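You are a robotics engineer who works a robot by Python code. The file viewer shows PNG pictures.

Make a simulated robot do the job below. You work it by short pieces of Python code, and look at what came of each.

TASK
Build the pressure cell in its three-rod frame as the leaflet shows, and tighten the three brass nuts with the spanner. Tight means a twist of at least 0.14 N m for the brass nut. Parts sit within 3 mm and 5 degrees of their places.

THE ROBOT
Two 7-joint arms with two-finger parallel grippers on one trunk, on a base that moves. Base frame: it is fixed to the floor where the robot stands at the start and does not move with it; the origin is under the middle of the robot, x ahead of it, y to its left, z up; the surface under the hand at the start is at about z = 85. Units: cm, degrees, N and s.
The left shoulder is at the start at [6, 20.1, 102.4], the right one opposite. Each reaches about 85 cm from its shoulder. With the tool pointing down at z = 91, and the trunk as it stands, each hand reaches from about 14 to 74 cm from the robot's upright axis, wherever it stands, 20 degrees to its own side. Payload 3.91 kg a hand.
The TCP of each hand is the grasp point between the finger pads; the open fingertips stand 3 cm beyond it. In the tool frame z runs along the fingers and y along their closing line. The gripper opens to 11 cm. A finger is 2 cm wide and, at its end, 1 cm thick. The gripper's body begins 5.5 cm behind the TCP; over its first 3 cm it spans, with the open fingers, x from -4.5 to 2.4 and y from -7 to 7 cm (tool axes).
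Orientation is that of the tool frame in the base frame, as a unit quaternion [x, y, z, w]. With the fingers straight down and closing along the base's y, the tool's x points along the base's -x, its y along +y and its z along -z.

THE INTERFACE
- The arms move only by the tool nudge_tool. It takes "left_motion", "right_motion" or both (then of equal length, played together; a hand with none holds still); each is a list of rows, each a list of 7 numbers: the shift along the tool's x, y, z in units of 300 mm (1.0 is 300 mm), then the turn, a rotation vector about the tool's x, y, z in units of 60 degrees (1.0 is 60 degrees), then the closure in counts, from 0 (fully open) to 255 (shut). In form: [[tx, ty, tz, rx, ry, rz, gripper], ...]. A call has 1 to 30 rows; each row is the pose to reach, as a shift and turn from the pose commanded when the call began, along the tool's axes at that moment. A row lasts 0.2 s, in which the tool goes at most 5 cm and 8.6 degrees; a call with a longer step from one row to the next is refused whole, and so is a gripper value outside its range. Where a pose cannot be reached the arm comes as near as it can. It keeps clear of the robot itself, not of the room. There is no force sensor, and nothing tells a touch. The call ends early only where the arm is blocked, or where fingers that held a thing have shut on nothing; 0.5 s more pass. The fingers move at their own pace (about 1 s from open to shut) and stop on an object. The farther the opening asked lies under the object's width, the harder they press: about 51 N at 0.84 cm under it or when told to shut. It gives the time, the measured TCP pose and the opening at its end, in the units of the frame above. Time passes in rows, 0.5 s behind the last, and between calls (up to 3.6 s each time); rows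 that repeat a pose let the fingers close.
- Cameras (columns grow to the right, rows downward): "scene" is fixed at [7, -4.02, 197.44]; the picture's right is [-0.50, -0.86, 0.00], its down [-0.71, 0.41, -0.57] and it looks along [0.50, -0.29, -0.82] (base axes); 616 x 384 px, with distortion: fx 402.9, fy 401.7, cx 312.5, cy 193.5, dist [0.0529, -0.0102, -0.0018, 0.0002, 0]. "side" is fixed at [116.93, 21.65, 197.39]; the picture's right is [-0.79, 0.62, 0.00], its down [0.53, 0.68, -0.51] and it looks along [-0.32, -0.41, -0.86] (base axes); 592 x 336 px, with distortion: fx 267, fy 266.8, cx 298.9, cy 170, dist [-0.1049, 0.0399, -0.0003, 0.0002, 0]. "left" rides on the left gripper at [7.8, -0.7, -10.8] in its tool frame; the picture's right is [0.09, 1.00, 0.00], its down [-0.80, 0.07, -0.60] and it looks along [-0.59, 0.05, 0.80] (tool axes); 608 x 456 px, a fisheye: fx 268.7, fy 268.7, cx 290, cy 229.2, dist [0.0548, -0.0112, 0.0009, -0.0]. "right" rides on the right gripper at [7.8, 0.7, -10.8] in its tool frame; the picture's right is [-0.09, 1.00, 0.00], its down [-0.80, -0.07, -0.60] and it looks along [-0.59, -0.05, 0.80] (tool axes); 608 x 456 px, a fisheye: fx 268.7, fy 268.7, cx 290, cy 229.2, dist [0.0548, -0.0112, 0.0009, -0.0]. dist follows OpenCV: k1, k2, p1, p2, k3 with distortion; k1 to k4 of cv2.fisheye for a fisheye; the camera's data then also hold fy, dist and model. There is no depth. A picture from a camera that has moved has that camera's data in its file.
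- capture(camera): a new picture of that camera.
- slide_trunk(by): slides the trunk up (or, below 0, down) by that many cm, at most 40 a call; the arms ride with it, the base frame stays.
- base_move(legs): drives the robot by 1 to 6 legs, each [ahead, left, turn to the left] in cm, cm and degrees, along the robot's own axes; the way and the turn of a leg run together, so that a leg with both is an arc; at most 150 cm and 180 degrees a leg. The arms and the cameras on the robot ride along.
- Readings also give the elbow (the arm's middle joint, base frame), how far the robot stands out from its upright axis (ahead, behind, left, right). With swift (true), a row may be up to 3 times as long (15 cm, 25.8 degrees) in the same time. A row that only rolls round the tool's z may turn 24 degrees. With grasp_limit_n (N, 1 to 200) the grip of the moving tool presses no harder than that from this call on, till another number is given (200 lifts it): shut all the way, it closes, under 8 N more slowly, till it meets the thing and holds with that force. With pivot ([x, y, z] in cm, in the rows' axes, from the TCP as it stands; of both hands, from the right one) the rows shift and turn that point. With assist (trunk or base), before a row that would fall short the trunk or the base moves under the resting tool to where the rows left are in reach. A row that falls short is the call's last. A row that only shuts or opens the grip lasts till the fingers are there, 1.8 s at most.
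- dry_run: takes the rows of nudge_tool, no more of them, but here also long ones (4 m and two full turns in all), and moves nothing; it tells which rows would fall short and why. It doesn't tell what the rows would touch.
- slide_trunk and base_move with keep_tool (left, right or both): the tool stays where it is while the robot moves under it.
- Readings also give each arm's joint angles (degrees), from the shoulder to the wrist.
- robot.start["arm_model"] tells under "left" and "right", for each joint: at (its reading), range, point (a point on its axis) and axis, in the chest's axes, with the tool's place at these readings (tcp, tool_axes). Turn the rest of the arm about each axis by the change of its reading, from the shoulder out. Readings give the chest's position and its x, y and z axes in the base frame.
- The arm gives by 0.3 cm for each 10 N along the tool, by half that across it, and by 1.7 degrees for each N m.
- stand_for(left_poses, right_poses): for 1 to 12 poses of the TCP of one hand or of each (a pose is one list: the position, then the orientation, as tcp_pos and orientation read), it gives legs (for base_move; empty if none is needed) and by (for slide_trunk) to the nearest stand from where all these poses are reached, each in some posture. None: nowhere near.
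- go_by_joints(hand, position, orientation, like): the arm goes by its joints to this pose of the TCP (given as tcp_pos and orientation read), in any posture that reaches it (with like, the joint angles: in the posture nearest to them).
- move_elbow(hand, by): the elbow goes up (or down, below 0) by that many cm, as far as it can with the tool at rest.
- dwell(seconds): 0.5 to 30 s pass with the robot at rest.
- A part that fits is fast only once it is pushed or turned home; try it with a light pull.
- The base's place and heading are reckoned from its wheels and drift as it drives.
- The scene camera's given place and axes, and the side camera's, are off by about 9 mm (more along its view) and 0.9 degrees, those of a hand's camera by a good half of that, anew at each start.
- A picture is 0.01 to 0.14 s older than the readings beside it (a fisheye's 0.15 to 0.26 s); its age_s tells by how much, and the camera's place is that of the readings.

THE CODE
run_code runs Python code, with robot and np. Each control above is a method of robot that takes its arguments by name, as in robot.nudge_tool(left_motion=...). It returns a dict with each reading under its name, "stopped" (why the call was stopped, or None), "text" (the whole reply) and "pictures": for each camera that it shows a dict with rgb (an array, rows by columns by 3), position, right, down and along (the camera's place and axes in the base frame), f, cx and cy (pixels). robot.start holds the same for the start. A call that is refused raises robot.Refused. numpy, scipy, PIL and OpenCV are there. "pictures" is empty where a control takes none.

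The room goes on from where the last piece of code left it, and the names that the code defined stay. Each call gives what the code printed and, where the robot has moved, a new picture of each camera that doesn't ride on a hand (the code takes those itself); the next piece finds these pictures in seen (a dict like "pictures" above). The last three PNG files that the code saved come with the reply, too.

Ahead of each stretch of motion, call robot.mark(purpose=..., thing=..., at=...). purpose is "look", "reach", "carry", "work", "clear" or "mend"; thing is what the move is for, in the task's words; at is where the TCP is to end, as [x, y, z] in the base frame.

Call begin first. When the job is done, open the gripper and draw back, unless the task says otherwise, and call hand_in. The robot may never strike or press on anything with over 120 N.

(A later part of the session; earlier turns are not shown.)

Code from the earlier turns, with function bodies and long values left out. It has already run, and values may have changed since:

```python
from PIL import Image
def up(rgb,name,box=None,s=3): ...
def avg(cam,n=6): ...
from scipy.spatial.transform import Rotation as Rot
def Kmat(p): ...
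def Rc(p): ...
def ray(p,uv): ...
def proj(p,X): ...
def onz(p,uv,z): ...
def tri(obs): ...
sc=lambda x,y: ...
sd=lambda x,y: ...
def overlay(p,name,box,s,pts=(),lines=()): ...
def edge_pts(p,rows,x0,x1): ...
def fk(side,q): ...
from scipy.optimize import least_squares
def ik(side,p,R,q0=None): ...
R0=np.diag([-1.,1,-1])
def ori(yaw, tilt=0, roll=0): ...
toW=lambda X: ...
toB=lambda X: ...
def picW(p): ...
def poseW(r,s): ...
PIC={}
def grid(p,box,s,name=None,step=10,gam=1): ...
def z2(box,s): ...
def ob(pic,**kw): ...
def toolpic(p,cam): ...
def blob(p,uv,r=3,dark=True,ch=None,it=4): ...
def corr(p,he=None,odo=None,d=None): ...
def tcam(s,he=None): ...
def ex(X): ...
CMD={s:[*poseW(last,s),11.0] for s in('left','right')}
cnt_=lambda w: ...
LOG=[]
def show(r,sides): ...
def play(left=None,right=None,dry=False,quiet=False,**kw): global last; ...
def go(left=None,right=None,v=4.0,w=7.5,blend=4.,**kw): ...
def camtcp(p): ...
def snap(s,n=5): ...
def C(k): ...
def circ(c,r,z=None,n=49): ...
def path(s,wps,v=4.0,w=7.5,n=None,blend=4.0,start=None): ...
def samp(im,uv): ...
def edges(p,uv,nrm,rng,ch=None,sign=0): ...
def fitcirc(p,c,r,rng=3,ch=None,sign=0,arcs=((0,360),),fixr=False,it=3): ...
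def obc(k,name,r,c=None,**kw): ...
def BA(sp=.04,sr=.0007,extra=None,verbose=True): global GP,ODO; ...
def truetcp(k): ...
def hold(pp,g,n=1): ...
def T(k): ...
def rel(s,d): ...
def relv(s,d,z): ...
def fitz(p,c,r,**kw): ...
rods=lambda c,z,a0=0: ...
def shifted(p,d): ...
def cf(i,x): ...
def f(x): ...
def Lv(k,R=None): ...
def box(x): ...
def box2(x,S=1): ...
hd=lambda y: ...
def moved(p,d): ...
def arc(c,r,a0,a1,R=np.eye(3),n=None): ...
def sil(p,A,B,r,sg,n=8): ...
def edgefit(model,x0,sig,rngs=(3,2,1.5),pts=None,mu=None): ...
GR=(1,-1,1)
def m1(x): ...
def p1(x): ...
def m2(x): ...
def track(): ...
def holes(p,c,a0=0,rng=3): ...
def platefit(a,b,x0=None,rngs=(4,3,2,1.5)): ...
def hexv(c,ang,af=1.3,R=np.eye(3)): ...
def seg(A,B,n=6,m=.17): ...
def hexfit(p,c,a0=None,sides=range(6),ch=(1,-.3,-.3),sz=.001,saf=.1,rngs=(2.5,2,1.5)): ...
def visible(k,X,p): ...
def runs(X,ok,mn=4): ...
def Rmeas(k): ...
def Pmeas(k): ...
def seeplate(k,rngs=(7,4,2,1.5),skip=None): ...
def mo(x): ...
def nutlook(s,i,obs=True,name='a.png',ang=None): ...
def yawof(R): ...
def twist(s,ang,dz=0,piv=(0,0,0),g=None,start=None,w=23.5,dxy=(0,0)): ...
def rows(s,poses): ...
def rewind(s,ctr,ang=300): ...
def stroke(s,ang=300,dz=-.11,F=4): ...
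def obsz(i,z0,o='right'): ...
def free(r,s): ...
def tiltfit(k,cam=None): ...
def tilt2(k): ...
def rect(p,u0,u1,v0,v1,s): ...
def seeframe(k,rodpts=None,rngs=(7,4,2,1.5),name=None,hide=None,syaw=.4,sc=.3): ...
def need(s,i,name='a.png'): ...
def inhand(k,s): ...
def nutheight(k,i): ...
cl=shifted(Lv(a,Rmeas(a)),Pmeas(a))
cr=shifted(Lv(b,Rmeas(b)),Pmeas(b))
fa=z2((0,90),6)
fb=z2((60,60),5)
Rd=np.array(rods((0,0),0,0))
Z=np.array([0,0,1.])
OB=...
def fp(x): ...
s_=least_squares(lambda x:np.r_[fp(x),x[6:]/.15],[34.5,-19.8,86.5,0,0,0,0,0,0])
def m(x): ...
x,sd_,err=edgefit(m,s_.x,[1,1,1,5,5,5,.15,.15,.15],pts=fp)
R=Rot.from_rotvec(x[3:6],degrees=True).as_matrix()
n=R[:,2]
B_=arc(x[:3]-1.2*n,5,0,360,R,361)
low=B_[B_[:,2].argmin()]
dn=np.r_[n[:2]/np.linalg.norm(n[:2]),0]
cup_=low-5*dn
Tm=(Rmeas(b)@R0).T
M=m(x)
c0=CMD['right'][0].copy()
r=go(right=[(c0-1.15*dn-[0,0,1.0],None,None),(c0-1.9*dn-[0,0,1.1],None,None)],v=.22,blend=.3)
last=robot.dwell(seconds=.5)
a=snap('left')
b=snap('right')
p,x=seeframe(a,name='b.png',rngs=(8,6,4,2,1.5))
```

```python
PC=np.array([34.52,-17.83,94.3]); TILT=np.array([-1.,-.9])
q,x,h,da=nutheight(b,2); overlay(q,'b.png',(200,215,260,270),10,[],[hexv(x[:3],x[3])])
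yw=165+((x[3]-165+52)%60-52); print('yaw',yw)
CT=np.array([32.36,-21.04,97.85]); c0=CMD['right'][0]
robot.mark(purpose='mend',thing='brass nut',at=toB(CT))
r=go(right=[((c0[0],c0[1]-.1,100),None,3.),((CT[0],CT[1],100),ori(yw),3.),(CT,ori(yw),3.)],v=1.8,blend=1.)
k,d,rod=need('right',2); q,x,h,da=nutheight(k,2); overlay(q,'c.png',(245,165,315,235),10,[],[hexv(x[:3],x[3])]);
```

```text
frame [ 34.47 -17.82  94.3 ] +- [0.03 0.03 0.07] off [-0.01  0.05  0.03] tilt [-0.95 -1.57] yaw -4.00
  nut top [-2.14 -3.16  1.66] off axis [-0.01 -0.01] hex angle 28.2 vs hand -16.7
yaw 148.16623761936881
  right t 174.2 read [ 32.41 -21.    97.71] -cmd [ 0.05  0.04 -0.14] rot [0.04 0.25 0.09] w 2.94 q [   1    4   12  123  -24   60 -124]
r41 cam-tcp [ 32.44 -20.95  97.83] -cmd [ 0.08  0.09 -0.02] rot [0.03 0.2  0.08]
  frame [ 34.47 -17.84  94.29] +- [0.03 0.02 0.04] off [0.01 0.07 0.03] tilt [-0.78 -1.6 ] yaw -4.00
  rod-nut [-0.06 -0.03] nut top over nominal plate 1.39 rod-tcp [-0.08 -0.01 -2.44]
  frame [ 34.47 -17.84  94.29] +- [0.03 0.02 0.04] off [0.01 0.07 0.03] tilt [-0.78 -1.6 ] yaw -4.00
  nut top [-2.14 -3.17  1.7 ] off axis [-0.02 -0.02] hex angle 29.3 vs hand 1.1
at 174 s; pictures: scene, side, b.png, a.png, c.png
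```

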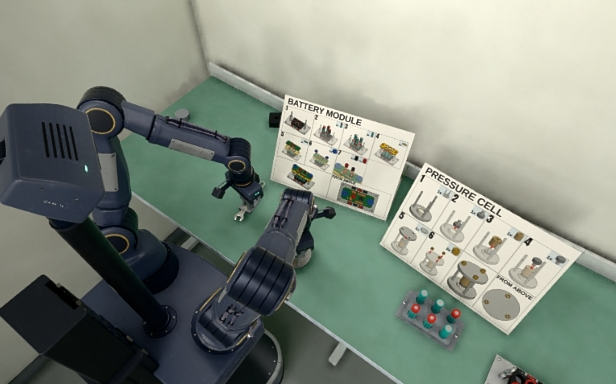

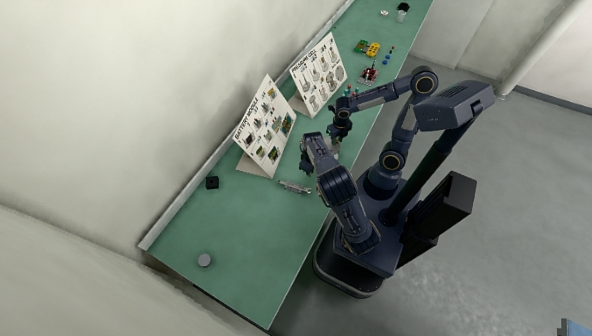

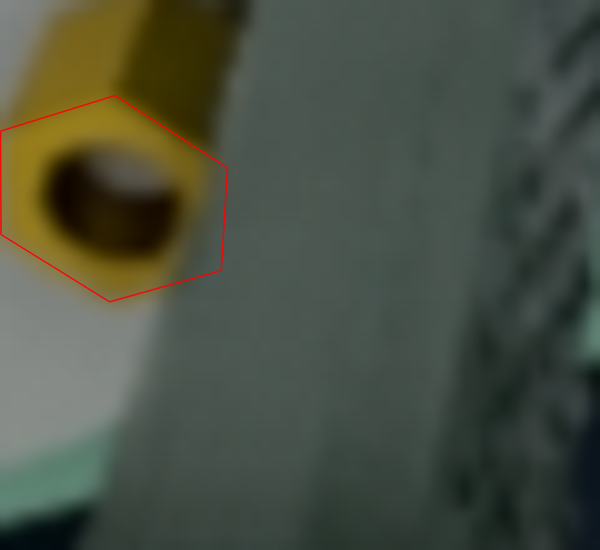

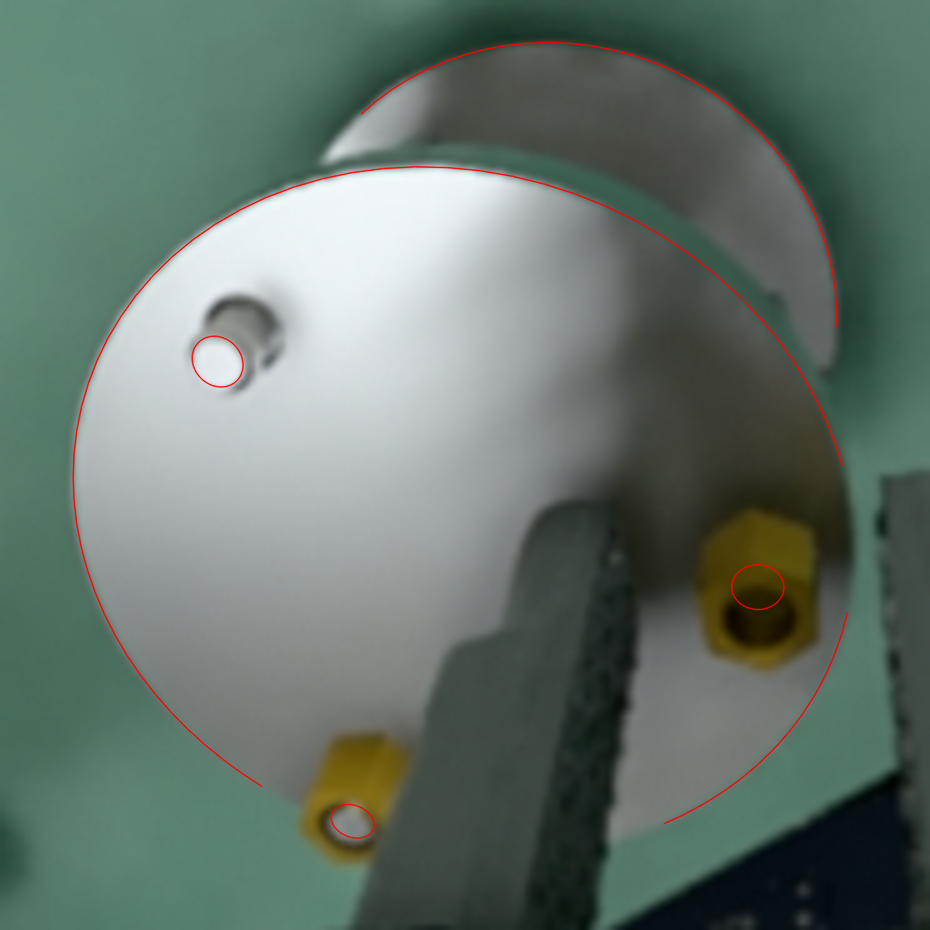

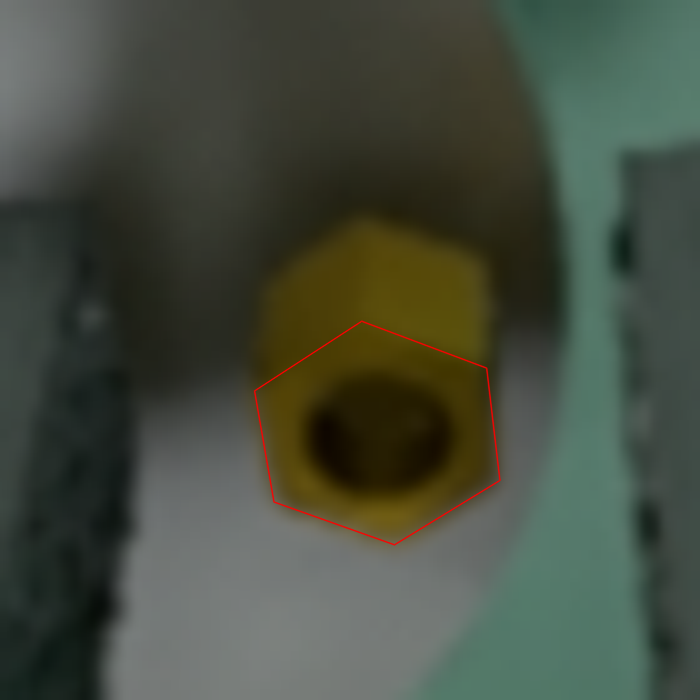

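```python
def stroke(s,ang=300,dz=-.11,F=4,w=23.5,pre=None):
    p0,R_,g=CMD[s]; pp=[(p0,R_,0.)]
    if pre is not None: p0=p0+pre; pp=[(p0,R_,min(g,2.)),(p0,R_,0.)]
    r=play(**{s:pp},grasp_limit_n=F,quiet=True)
    if r[s+'_width']>1.55: r=play(**{s:[(p0,R_,0.)]*3},quiet=True)
    assert 1.15<r[s+'_width']<1.55,r[s+'_width']
    return play(**{s:twist(s,-ang,dz,w=w)})
def unwind(s,ctr,ang=240,g=3.,w=20):
    p0,R_,_=CMD[s]; r=play(**{s:[(p0,R_,g)]},quiet=True); assert r[s+'_width']>g-.4,r[s+'_width']
    d=np.array(ctr)-p0; return play(**{s:twist(s,ang,d[2],dxy=d[:2],w=w)})
robot.mark(purpose='work',thing='brass nut',at=toB(CT))
r=stroke('right',240,-.14,F=6,w=20)
k,d,rod=need('right',2,'b.png')
CT=np.array([32.36,-21.08,97.85])
r=unwind('right',CT)
k,d,rod=need('right',2); q,x,h,da=nutheight(k,2)
```

```text
right t 179.3 read [ 32.37 -20.93  97.67] -cmd [ 0.01  0.11 -0.04] rot [0.05 0.22 0.21] w 1.29 q [ -8   4   3 123 -23  59 115]
r42 cam-tcp [ 32.39 -21.02  97.74] -cmd [0.03 0.02 0.03] rot [-0.05  0.24  0.01]
  frame [ 34.66 -18.09  94.33] +- [0.03 0.03 0.04] off [-0.03  0.05  0.03] tilt [-0.97 -0.98] yaw -4.00
  rod-nut [ 0.17 -0.25] nut top over nominal plate 1.28 rod-tcp [ 0.15 -0.27 -2.33]
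  right t 183.4 read [ 32.39 -21.37  98.02] -cmd [ 0.03 -0.29  0.17] rot [-0.54  0.19 -0.23] w 2.83 q [   0    3   11  123  -24   61 -124]
r43 cam-tcp [ 32.29 -21.46  98.08] -cmd [-0.07 -0.38  0.23] rot [-0.6   0.3  -0.15]
  frame [ 34.27 -17.81  93.9 ] +- [0.03 0.03 0.08] off [-0.06  0.06  0.03] tilt [ 2.58 -0.69] yaw -4.00
  rod-nut [-0.18  0.45] nut top over nominal plate 2.06 rod-tcp [-0.2   0.45 -3.11]
  frame [ 34.27 -17.81  93.9 ] +- [0.03 0.03 0.08] off [-0.06  0.06  0.03] tilt [ 2.58 -0.69] yaw -4.00
  nut top [-2.19 -3.23  1.61] off axis [-0.06 -0.07] hex angle 24.1 vs hand -3.9
at 183 s; pictures: scene, side, b.png, a.png
```

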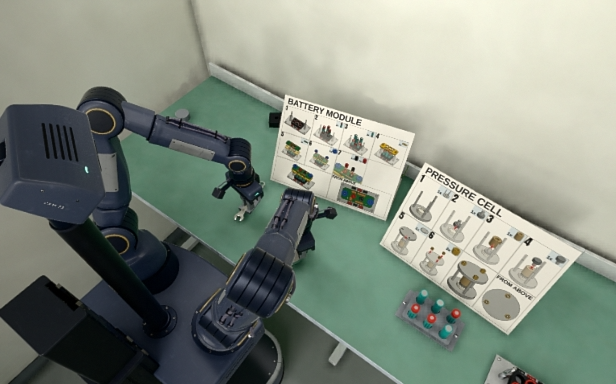

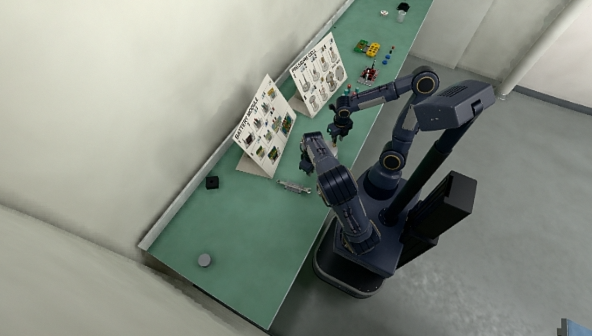

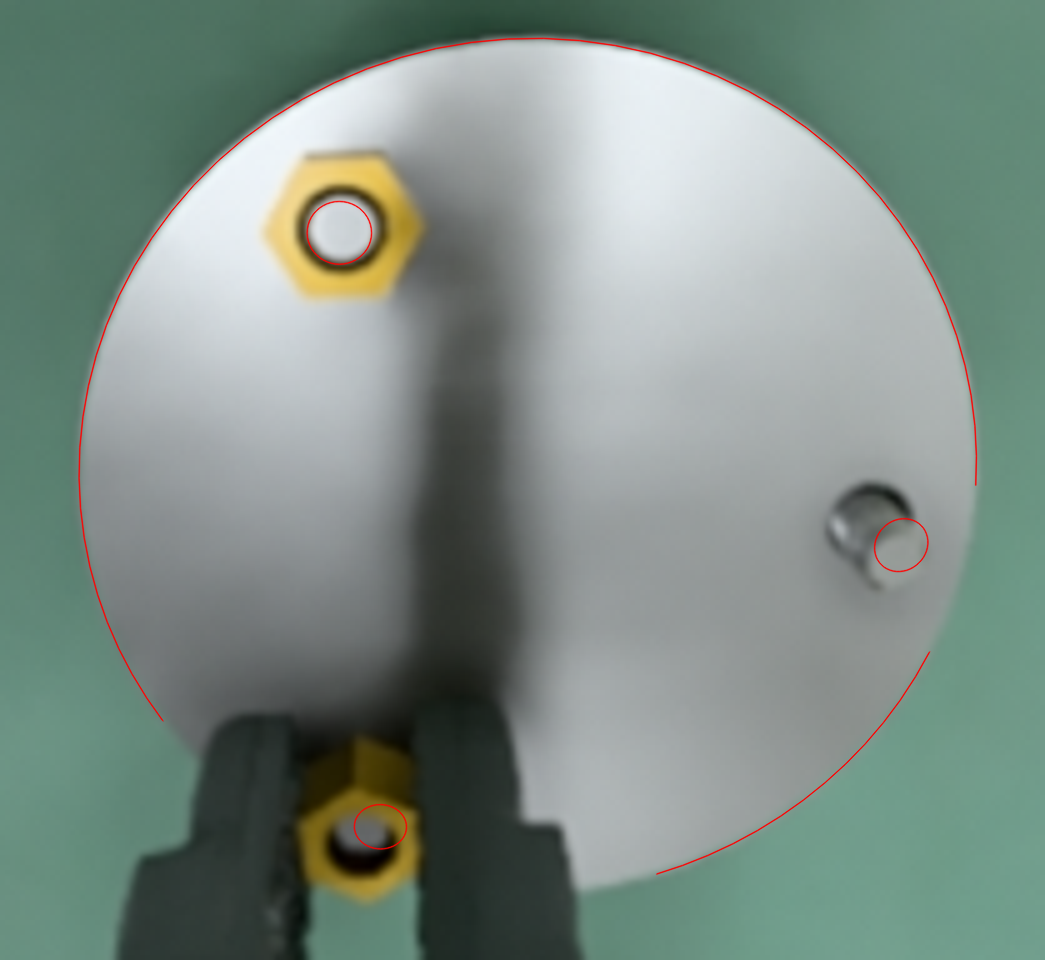

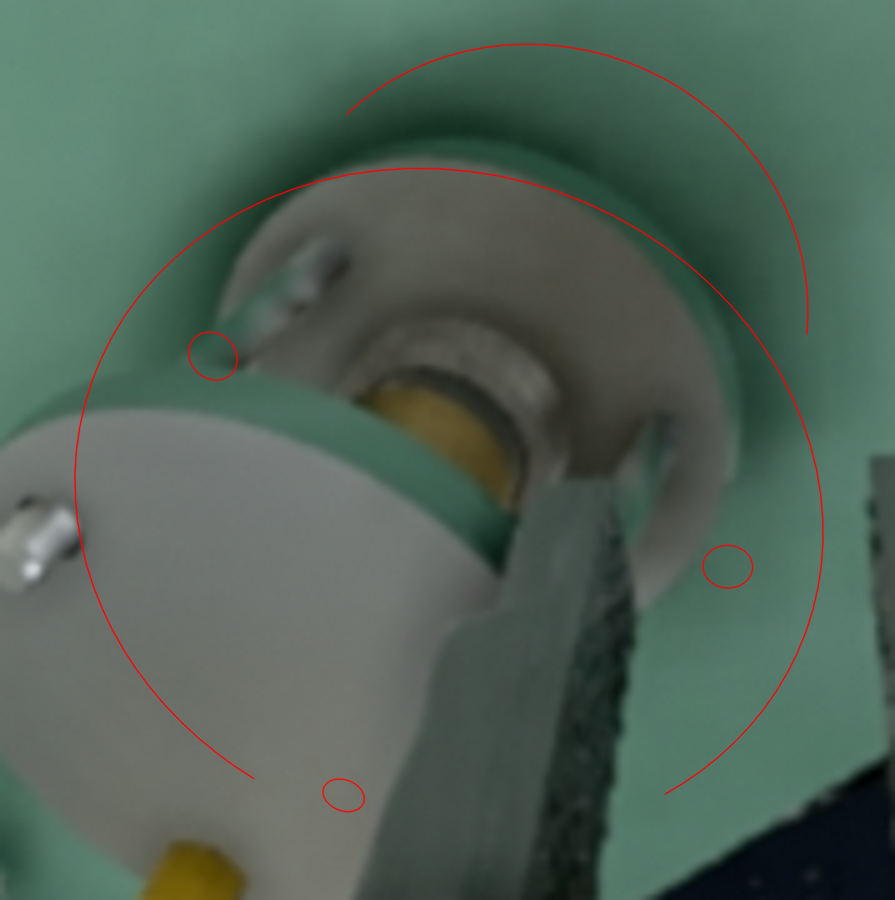

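```python
last=robot.dwell(seconds=.5); show(last,['left','right'])
a=snap('left');b=snap('right')
grid(PIC[a],(0,80,220,290),6,'a.png',gam=.7); grid(PIC[b],(60,60,330,300),5,'b.png',gam=.7);
for r_,c_ in LOG[-4:]: print(r_['time_s'],poseW(r_,'right')[0],c_['right'][0],r_['right_width'],r_['right_joint angles'],r_['trunk travel left (down, up)'])
```

```text
left t 183.9 read [35.82  0.56 97.77] -cmd [-0.18  0.06  0.27] rot [-0.16  0.05  0.18] w 1.29 q [-34  28   5 106 -21  60  42]
  right t 183.9 read [ 32.36 -21.37  98.02] -cmd [-0.   -0.29  0.17] rot [-0.61  0.05 -0.07] w 2.83 q [   0    3   11  123  -24   60 -124]
l52 cam-tcp [35.87  0.31 97.66] -cmd [-0.13 -0.19  0.16] rot [-0.09  0.01  0.1 ]
r44 cam-tcp [ 32.17 -21.34  98.04] -cmd [-0.19 -0.26  0.19] rot [-0.59  0.18 -0.04]
176.0 [ 32.52 -21.09  97.71] [ 32.36 -21.04  97.85] 1.29 [1.4, 3.5, 12.2, 123.2, -23.8, 59.5, -124.3] [-46.8, 12.2]
179.3 [ 32.37 -20.93  97.67] [ 32.36 -21.04  97.71] 1.29 [-7.6, 3.6, 3.0, 123.2, -23.3, 59.3, 115.4] [-46.8, 12.2]
180.1 [ 32.53 -20.96  97.75] [ 32.36 -21.04  97.71] 2.98 [-7.5, 3.7, 2.9, 123.0, -23.2, 59.4, 115.3] [-46.8, 12.2]
183.4 [ 32.39 -21.37  98.02] [ 32.36 -21.08  97.85] 2.83 [0.3, 3.2, 11.0, 122.8, -24.1, 60.6, -124.0] [-46.8, 12.2]
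at 184 s; pictures: scene, side, a.png, b.png
```

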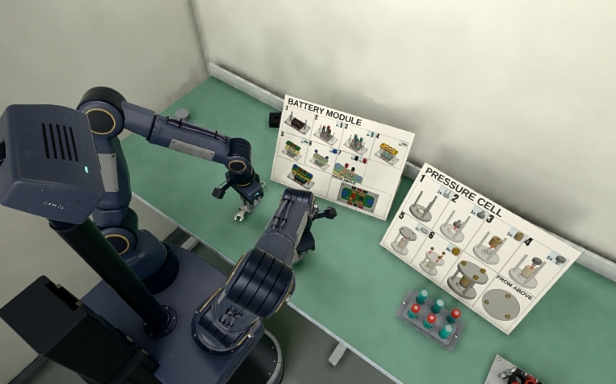

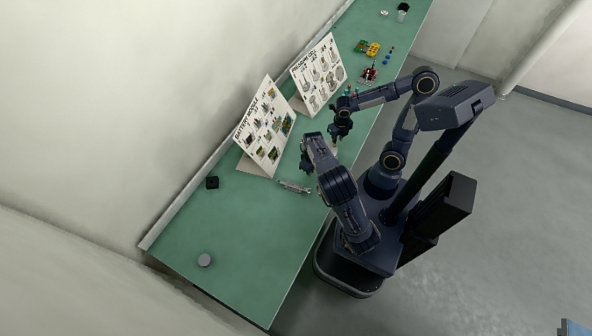

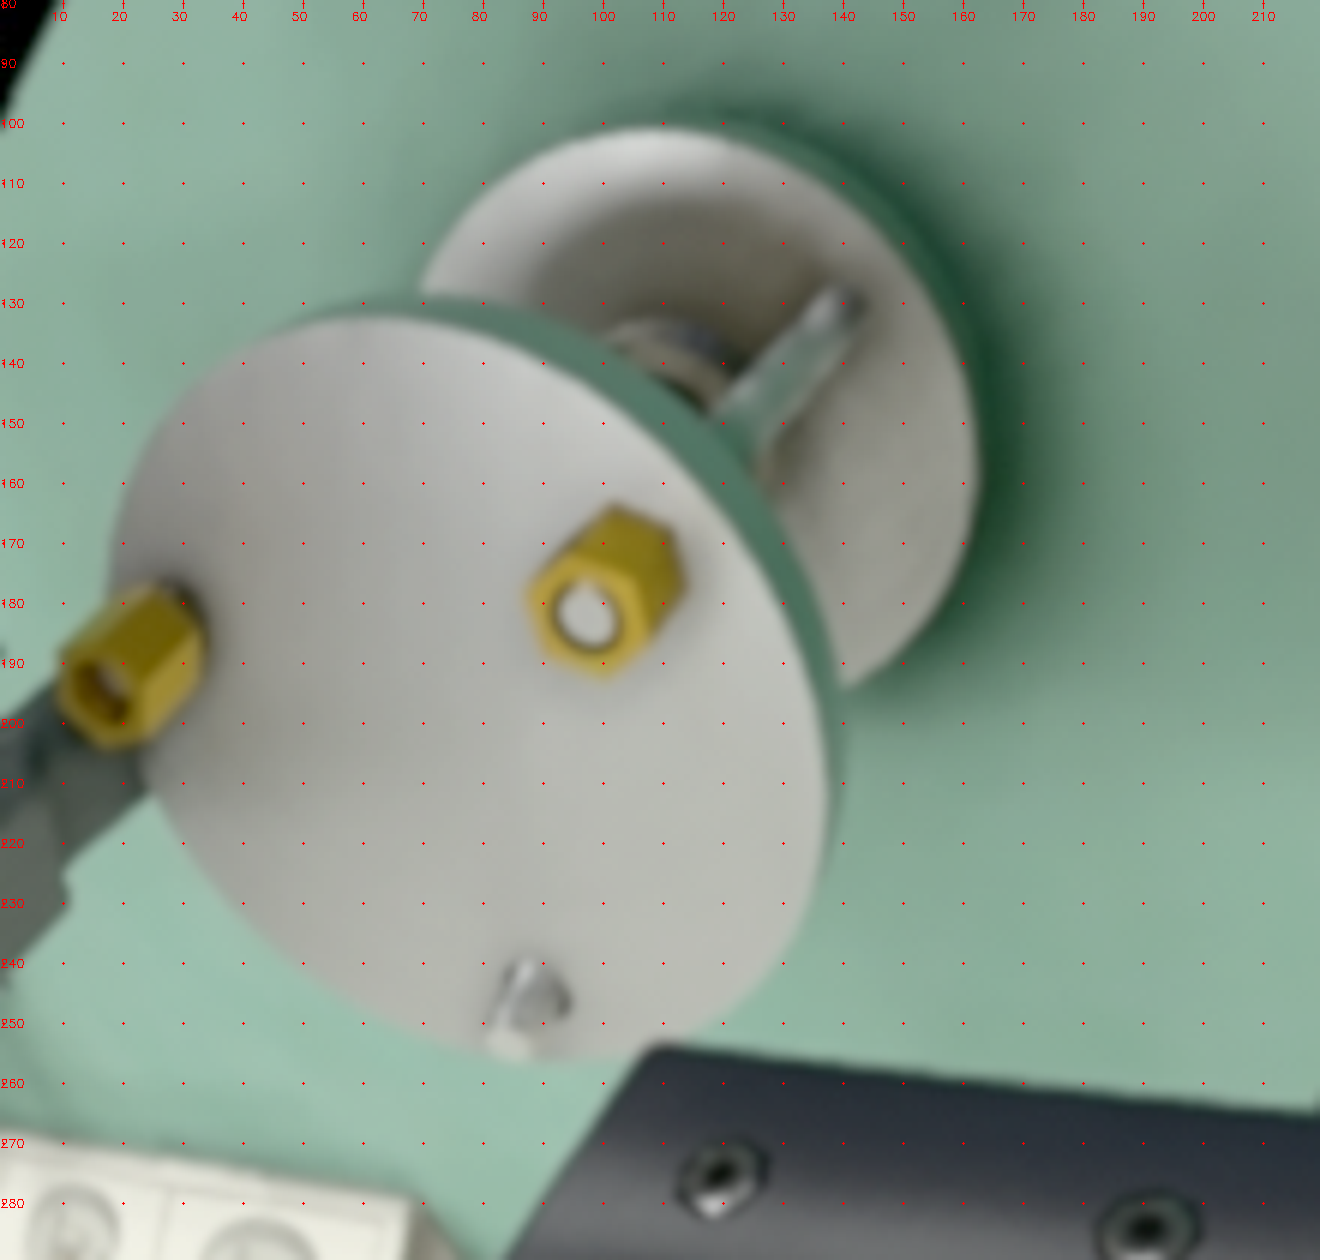

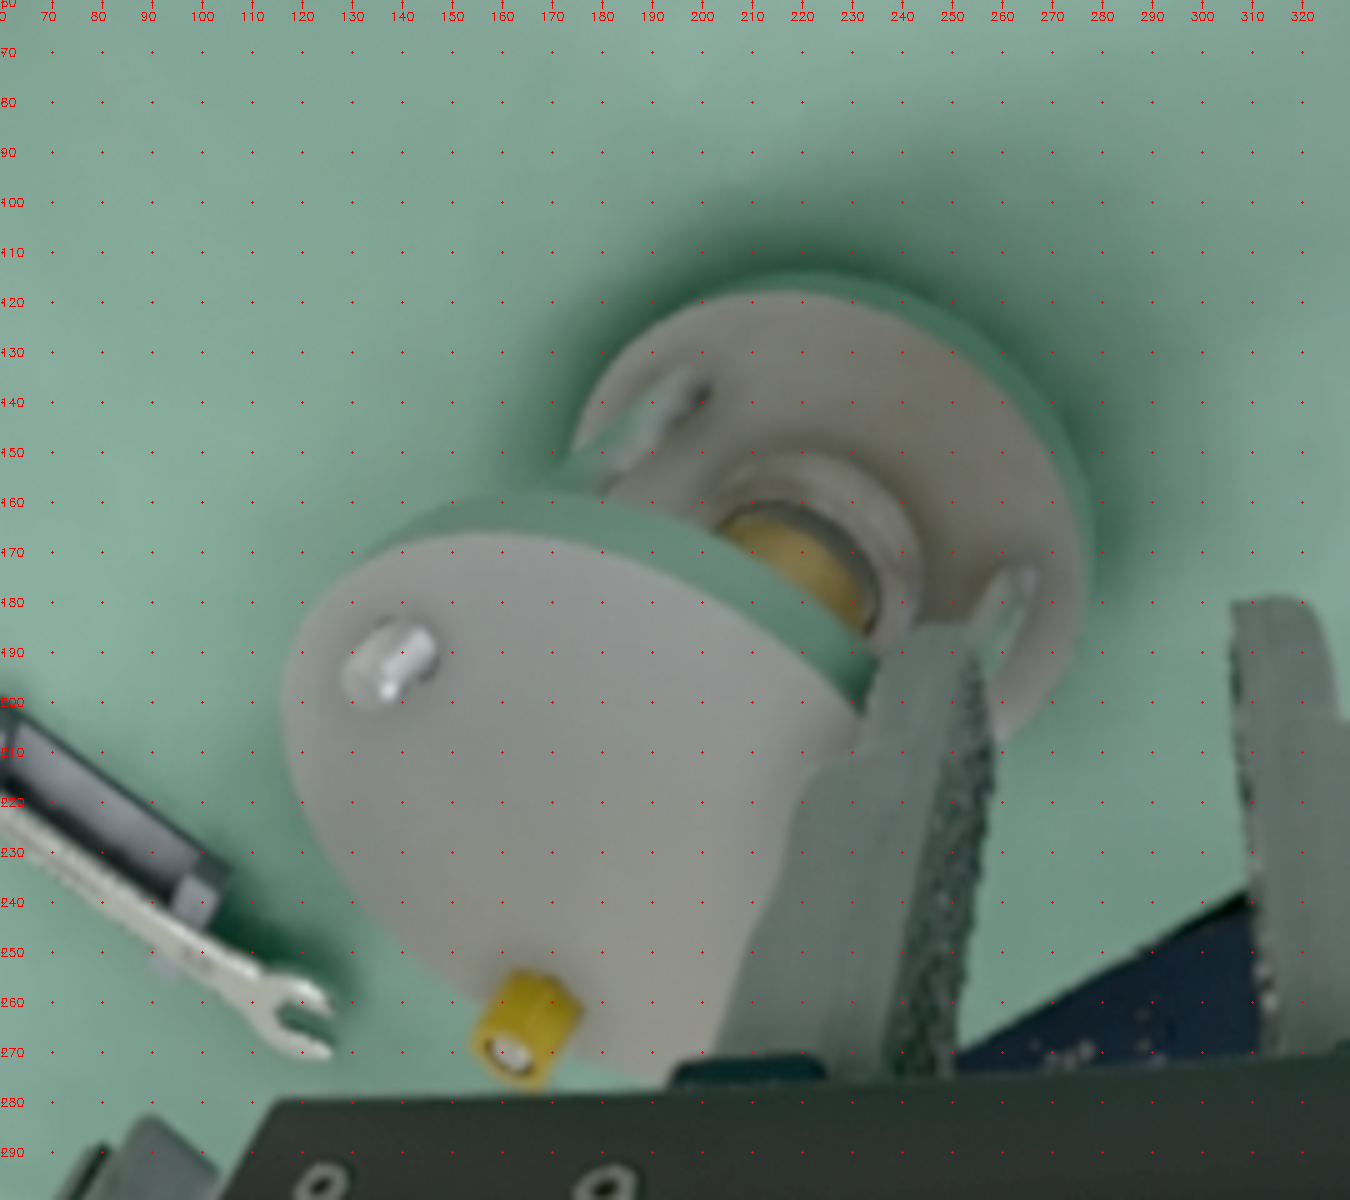

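```python
import inspect
Image.fromarray(PIC['l52']['rgb']).resize((1216,912),Image.BICUBIC).save('a.png')
Image.fromarray(PIC['r44']['rgb']).resize((1216,912),Image.BICUBIC).save('b.png')
```

```text
at 184 s; pictures: a.png, b.png
```

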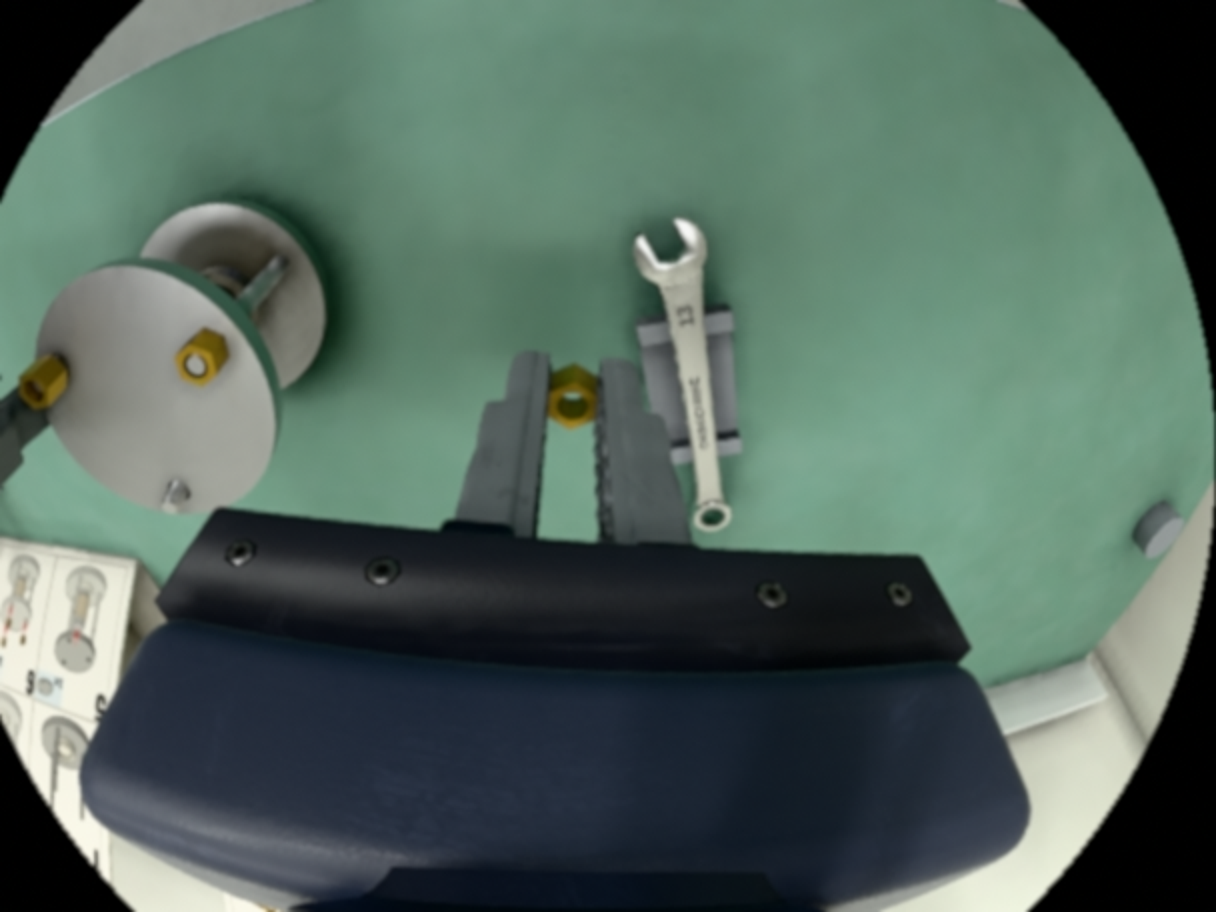

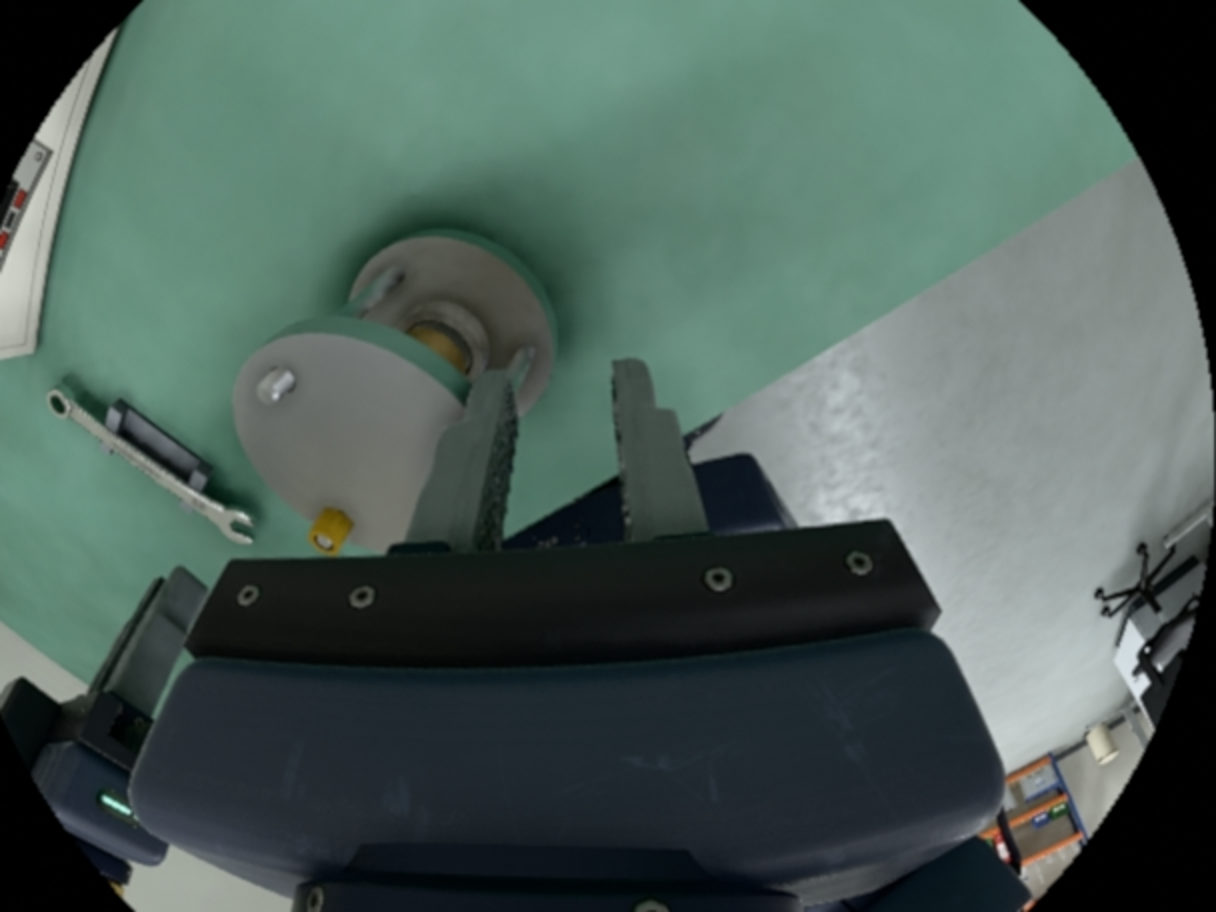

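```python
a,b='l52','r44'
cl=shifted(Lv(a,Rmeas(a)),Pmeas(a)); cr=shifted(Lv(b,Rmeas(b)),Pmeas(b))
fl=z2((0,80),6); fr=z2((60,60),5)
RT=rods((0,0),9.42); RFt=rods((0,0),0.); NT=rods((0,0),10.0)
obs=[(cl,RT[1],fl(588,615)),(cl,RT[0],fl(510,1045)),(cl,NT[2],fl(100,692)),(cl,RFt[1],fl(840,303)),(cr,RT[1],fr(510,1053)),(cr,RT[0],fr(365,682)),(cr,RFt[0],fr(690,388)),(cr,RFt[2],fr(1015,585))]
def FT(x,X): return np.asarray(X)@(Rot.from_rotvec([x[3],x[4],0],degrees=True).as_matrix()@Rot.from_euler('z',x[5],degrees=True).as_matrix()).T+x[:3]
pf=lambda x:np.concatenate([proj(c,FT(x,X))-np.array(uv) for c,X,uv in obs])
s_=least_squares(pf,[34.5,-17,86.5,-8,0,-4]); xf=s_.x; print(xf,np.round(s_.fun,1))
def lines(x): return [FT(x,circ((0,0,z),5)) for z in(-1.2,0,7.4,8.4)]+[FT(x,[RFt[i],RT[i]]) for i in range(3)]
overlay(cl,'a.png',(0,80,200,280),5,[],lines(xf)); overlay(cr,'b.png',(90,90,310,290),5,[],lines(xf))
B=FT(xf,arc((0,0,-1.2),5,0,360,n=181)); print(B[B[:,2].argmin()])
```

```text
[ 34.03 -15.84  86.97 -10.05   3.99  -9.23] [-0.2 -1.2 -0.6 -1.7 -2.1 -0.1  0.9 -0.9 -2.  -0.1 -1.7 -0.9  0.3 -0.5 -0.1 -0.8]
[ 35.73 -11.47  84.86]
at 184 s; pictures: a.png, b.png
```

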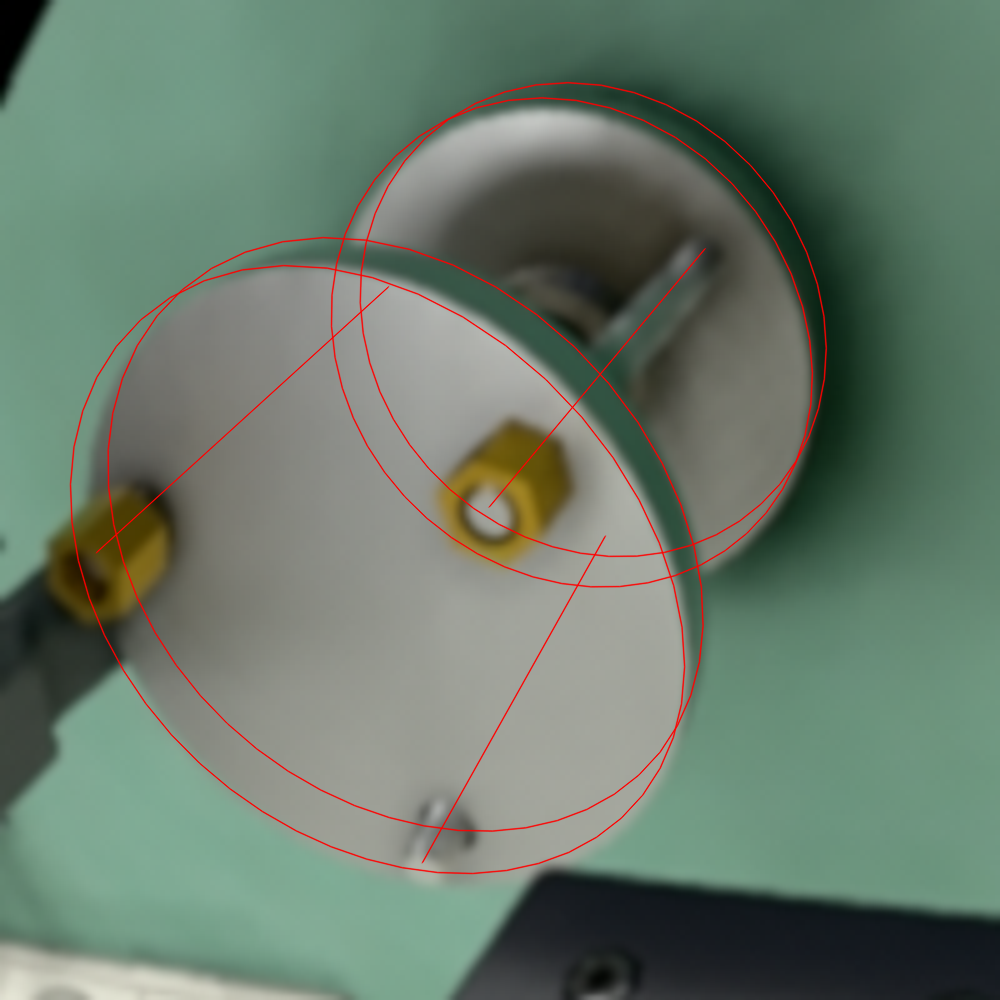

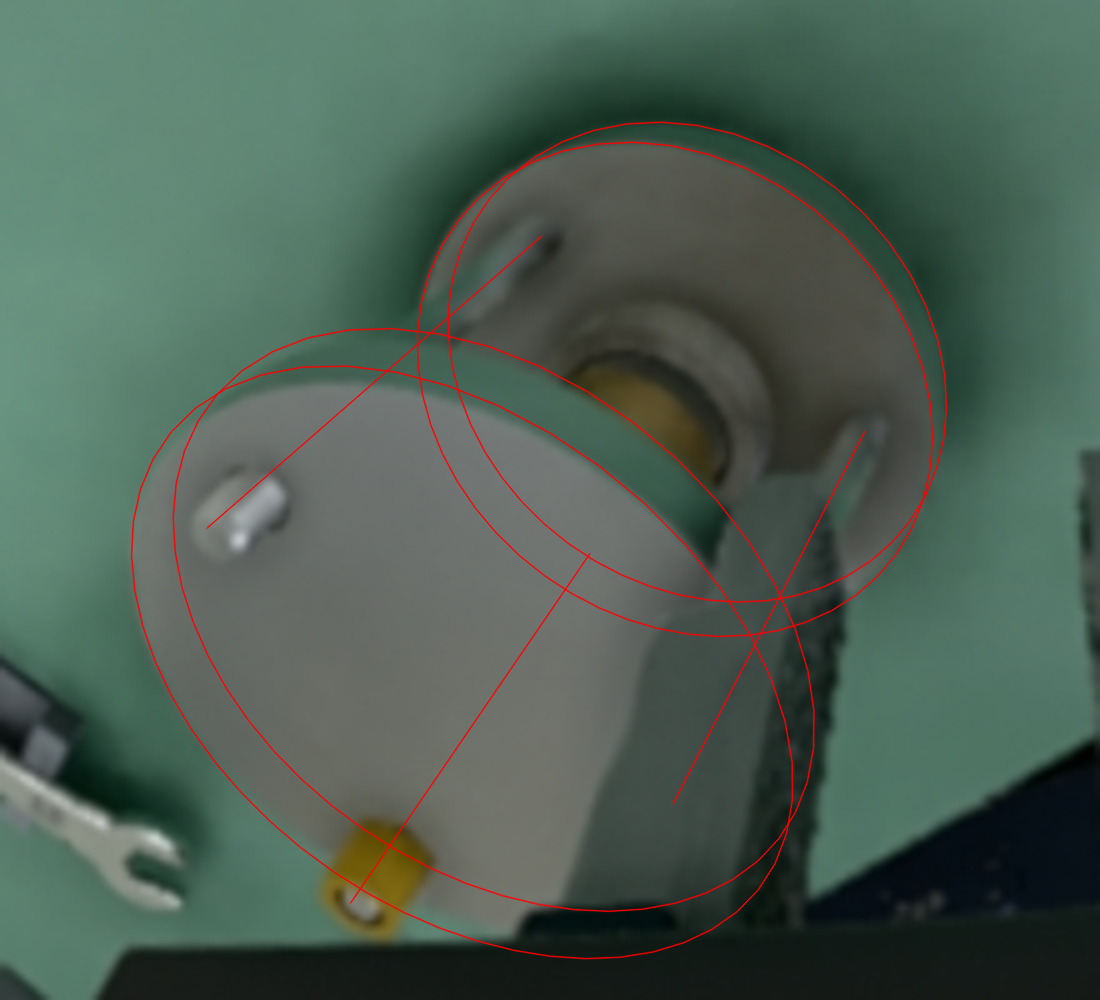

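```python
dn=np.array([xf[4],-xf[3],0.]); th=np.linalg.norm(dn); dn/=th; c0=CMD['right'][0].copy()
w1=c0-.95*dn-[0,0,1.0]; w2=c0-1.9*dn-[0,0,1.85]; w3=c0-2.9*dn-[0,0,1.95]
robot.mark(purpose='mend',thing='three-rod frame',at=toB(w3))
r=go(right=[(w1,None,None),(w2,None,None),(w3,None,None)],v=.25,blend=.3)
a=snap('left'); b=snap('right')
Image.fromarray(np.hstack([PIC[a]['rgb'],PIC[b]['rgb']])).resize((1824,684),Image.BICUBIC).save('a.png')
```

```text
right t 187.6 read [ 31.4  -23.64  95.71] -cmd [ 0.11  0.13 -0.19] rot [0.11 0.03 0.09] w 2.98 q [   4    2    8  127  -25   55 -129]
l53 cam-tcp [35.99  0.56 97.69] -cmd [-0.01  0.06  0.19] rot [-0.07  0.06  0.04]
r45 cam-tcp [ 31.33 -23.74  95.89] -cmd [ 0.04  0.04 -0.01] rot [ 0.02 -0.04  0.04]
at 188 s; pictures: scene, side, a.png
```

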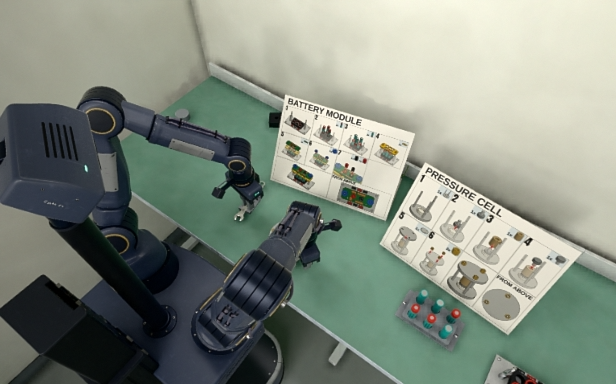

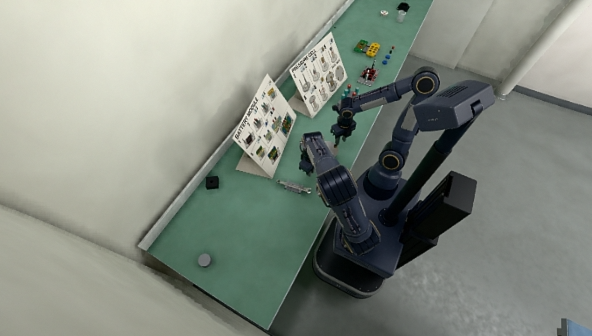

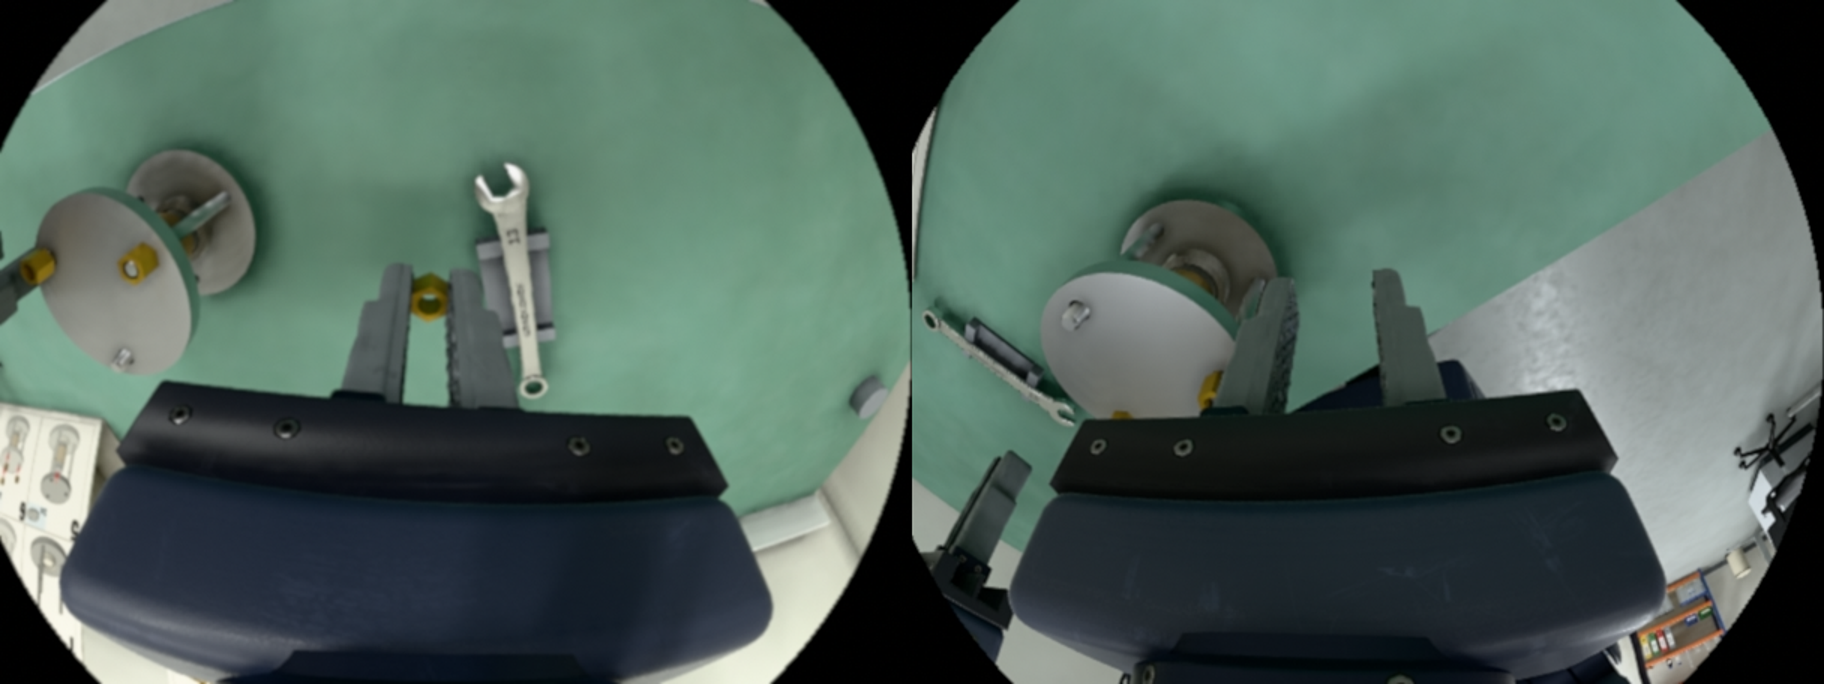

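```python
cl=shifted(Lv(a,Rmeas(a)),Pmeas(a)); cr=shifted(Lv(b,Rmeas(b)),Pmeas(b))
xf=np.array([33.9,-16.15,85.92,0,0,-9.2])
overlay(cl,'a.png',(0,80,200,280),5,[],lines(xf)); overlay(cr,'b.png',(70,100,290,300),5,[],lines(xf))
Image.fromarray(np.hstack([grid(cl,(0,80,200,280),5),grid(cr,(70,100,290,300),5)])).save('c.png')
```

```text
at 188 s; pictures: a.png, b.png
```

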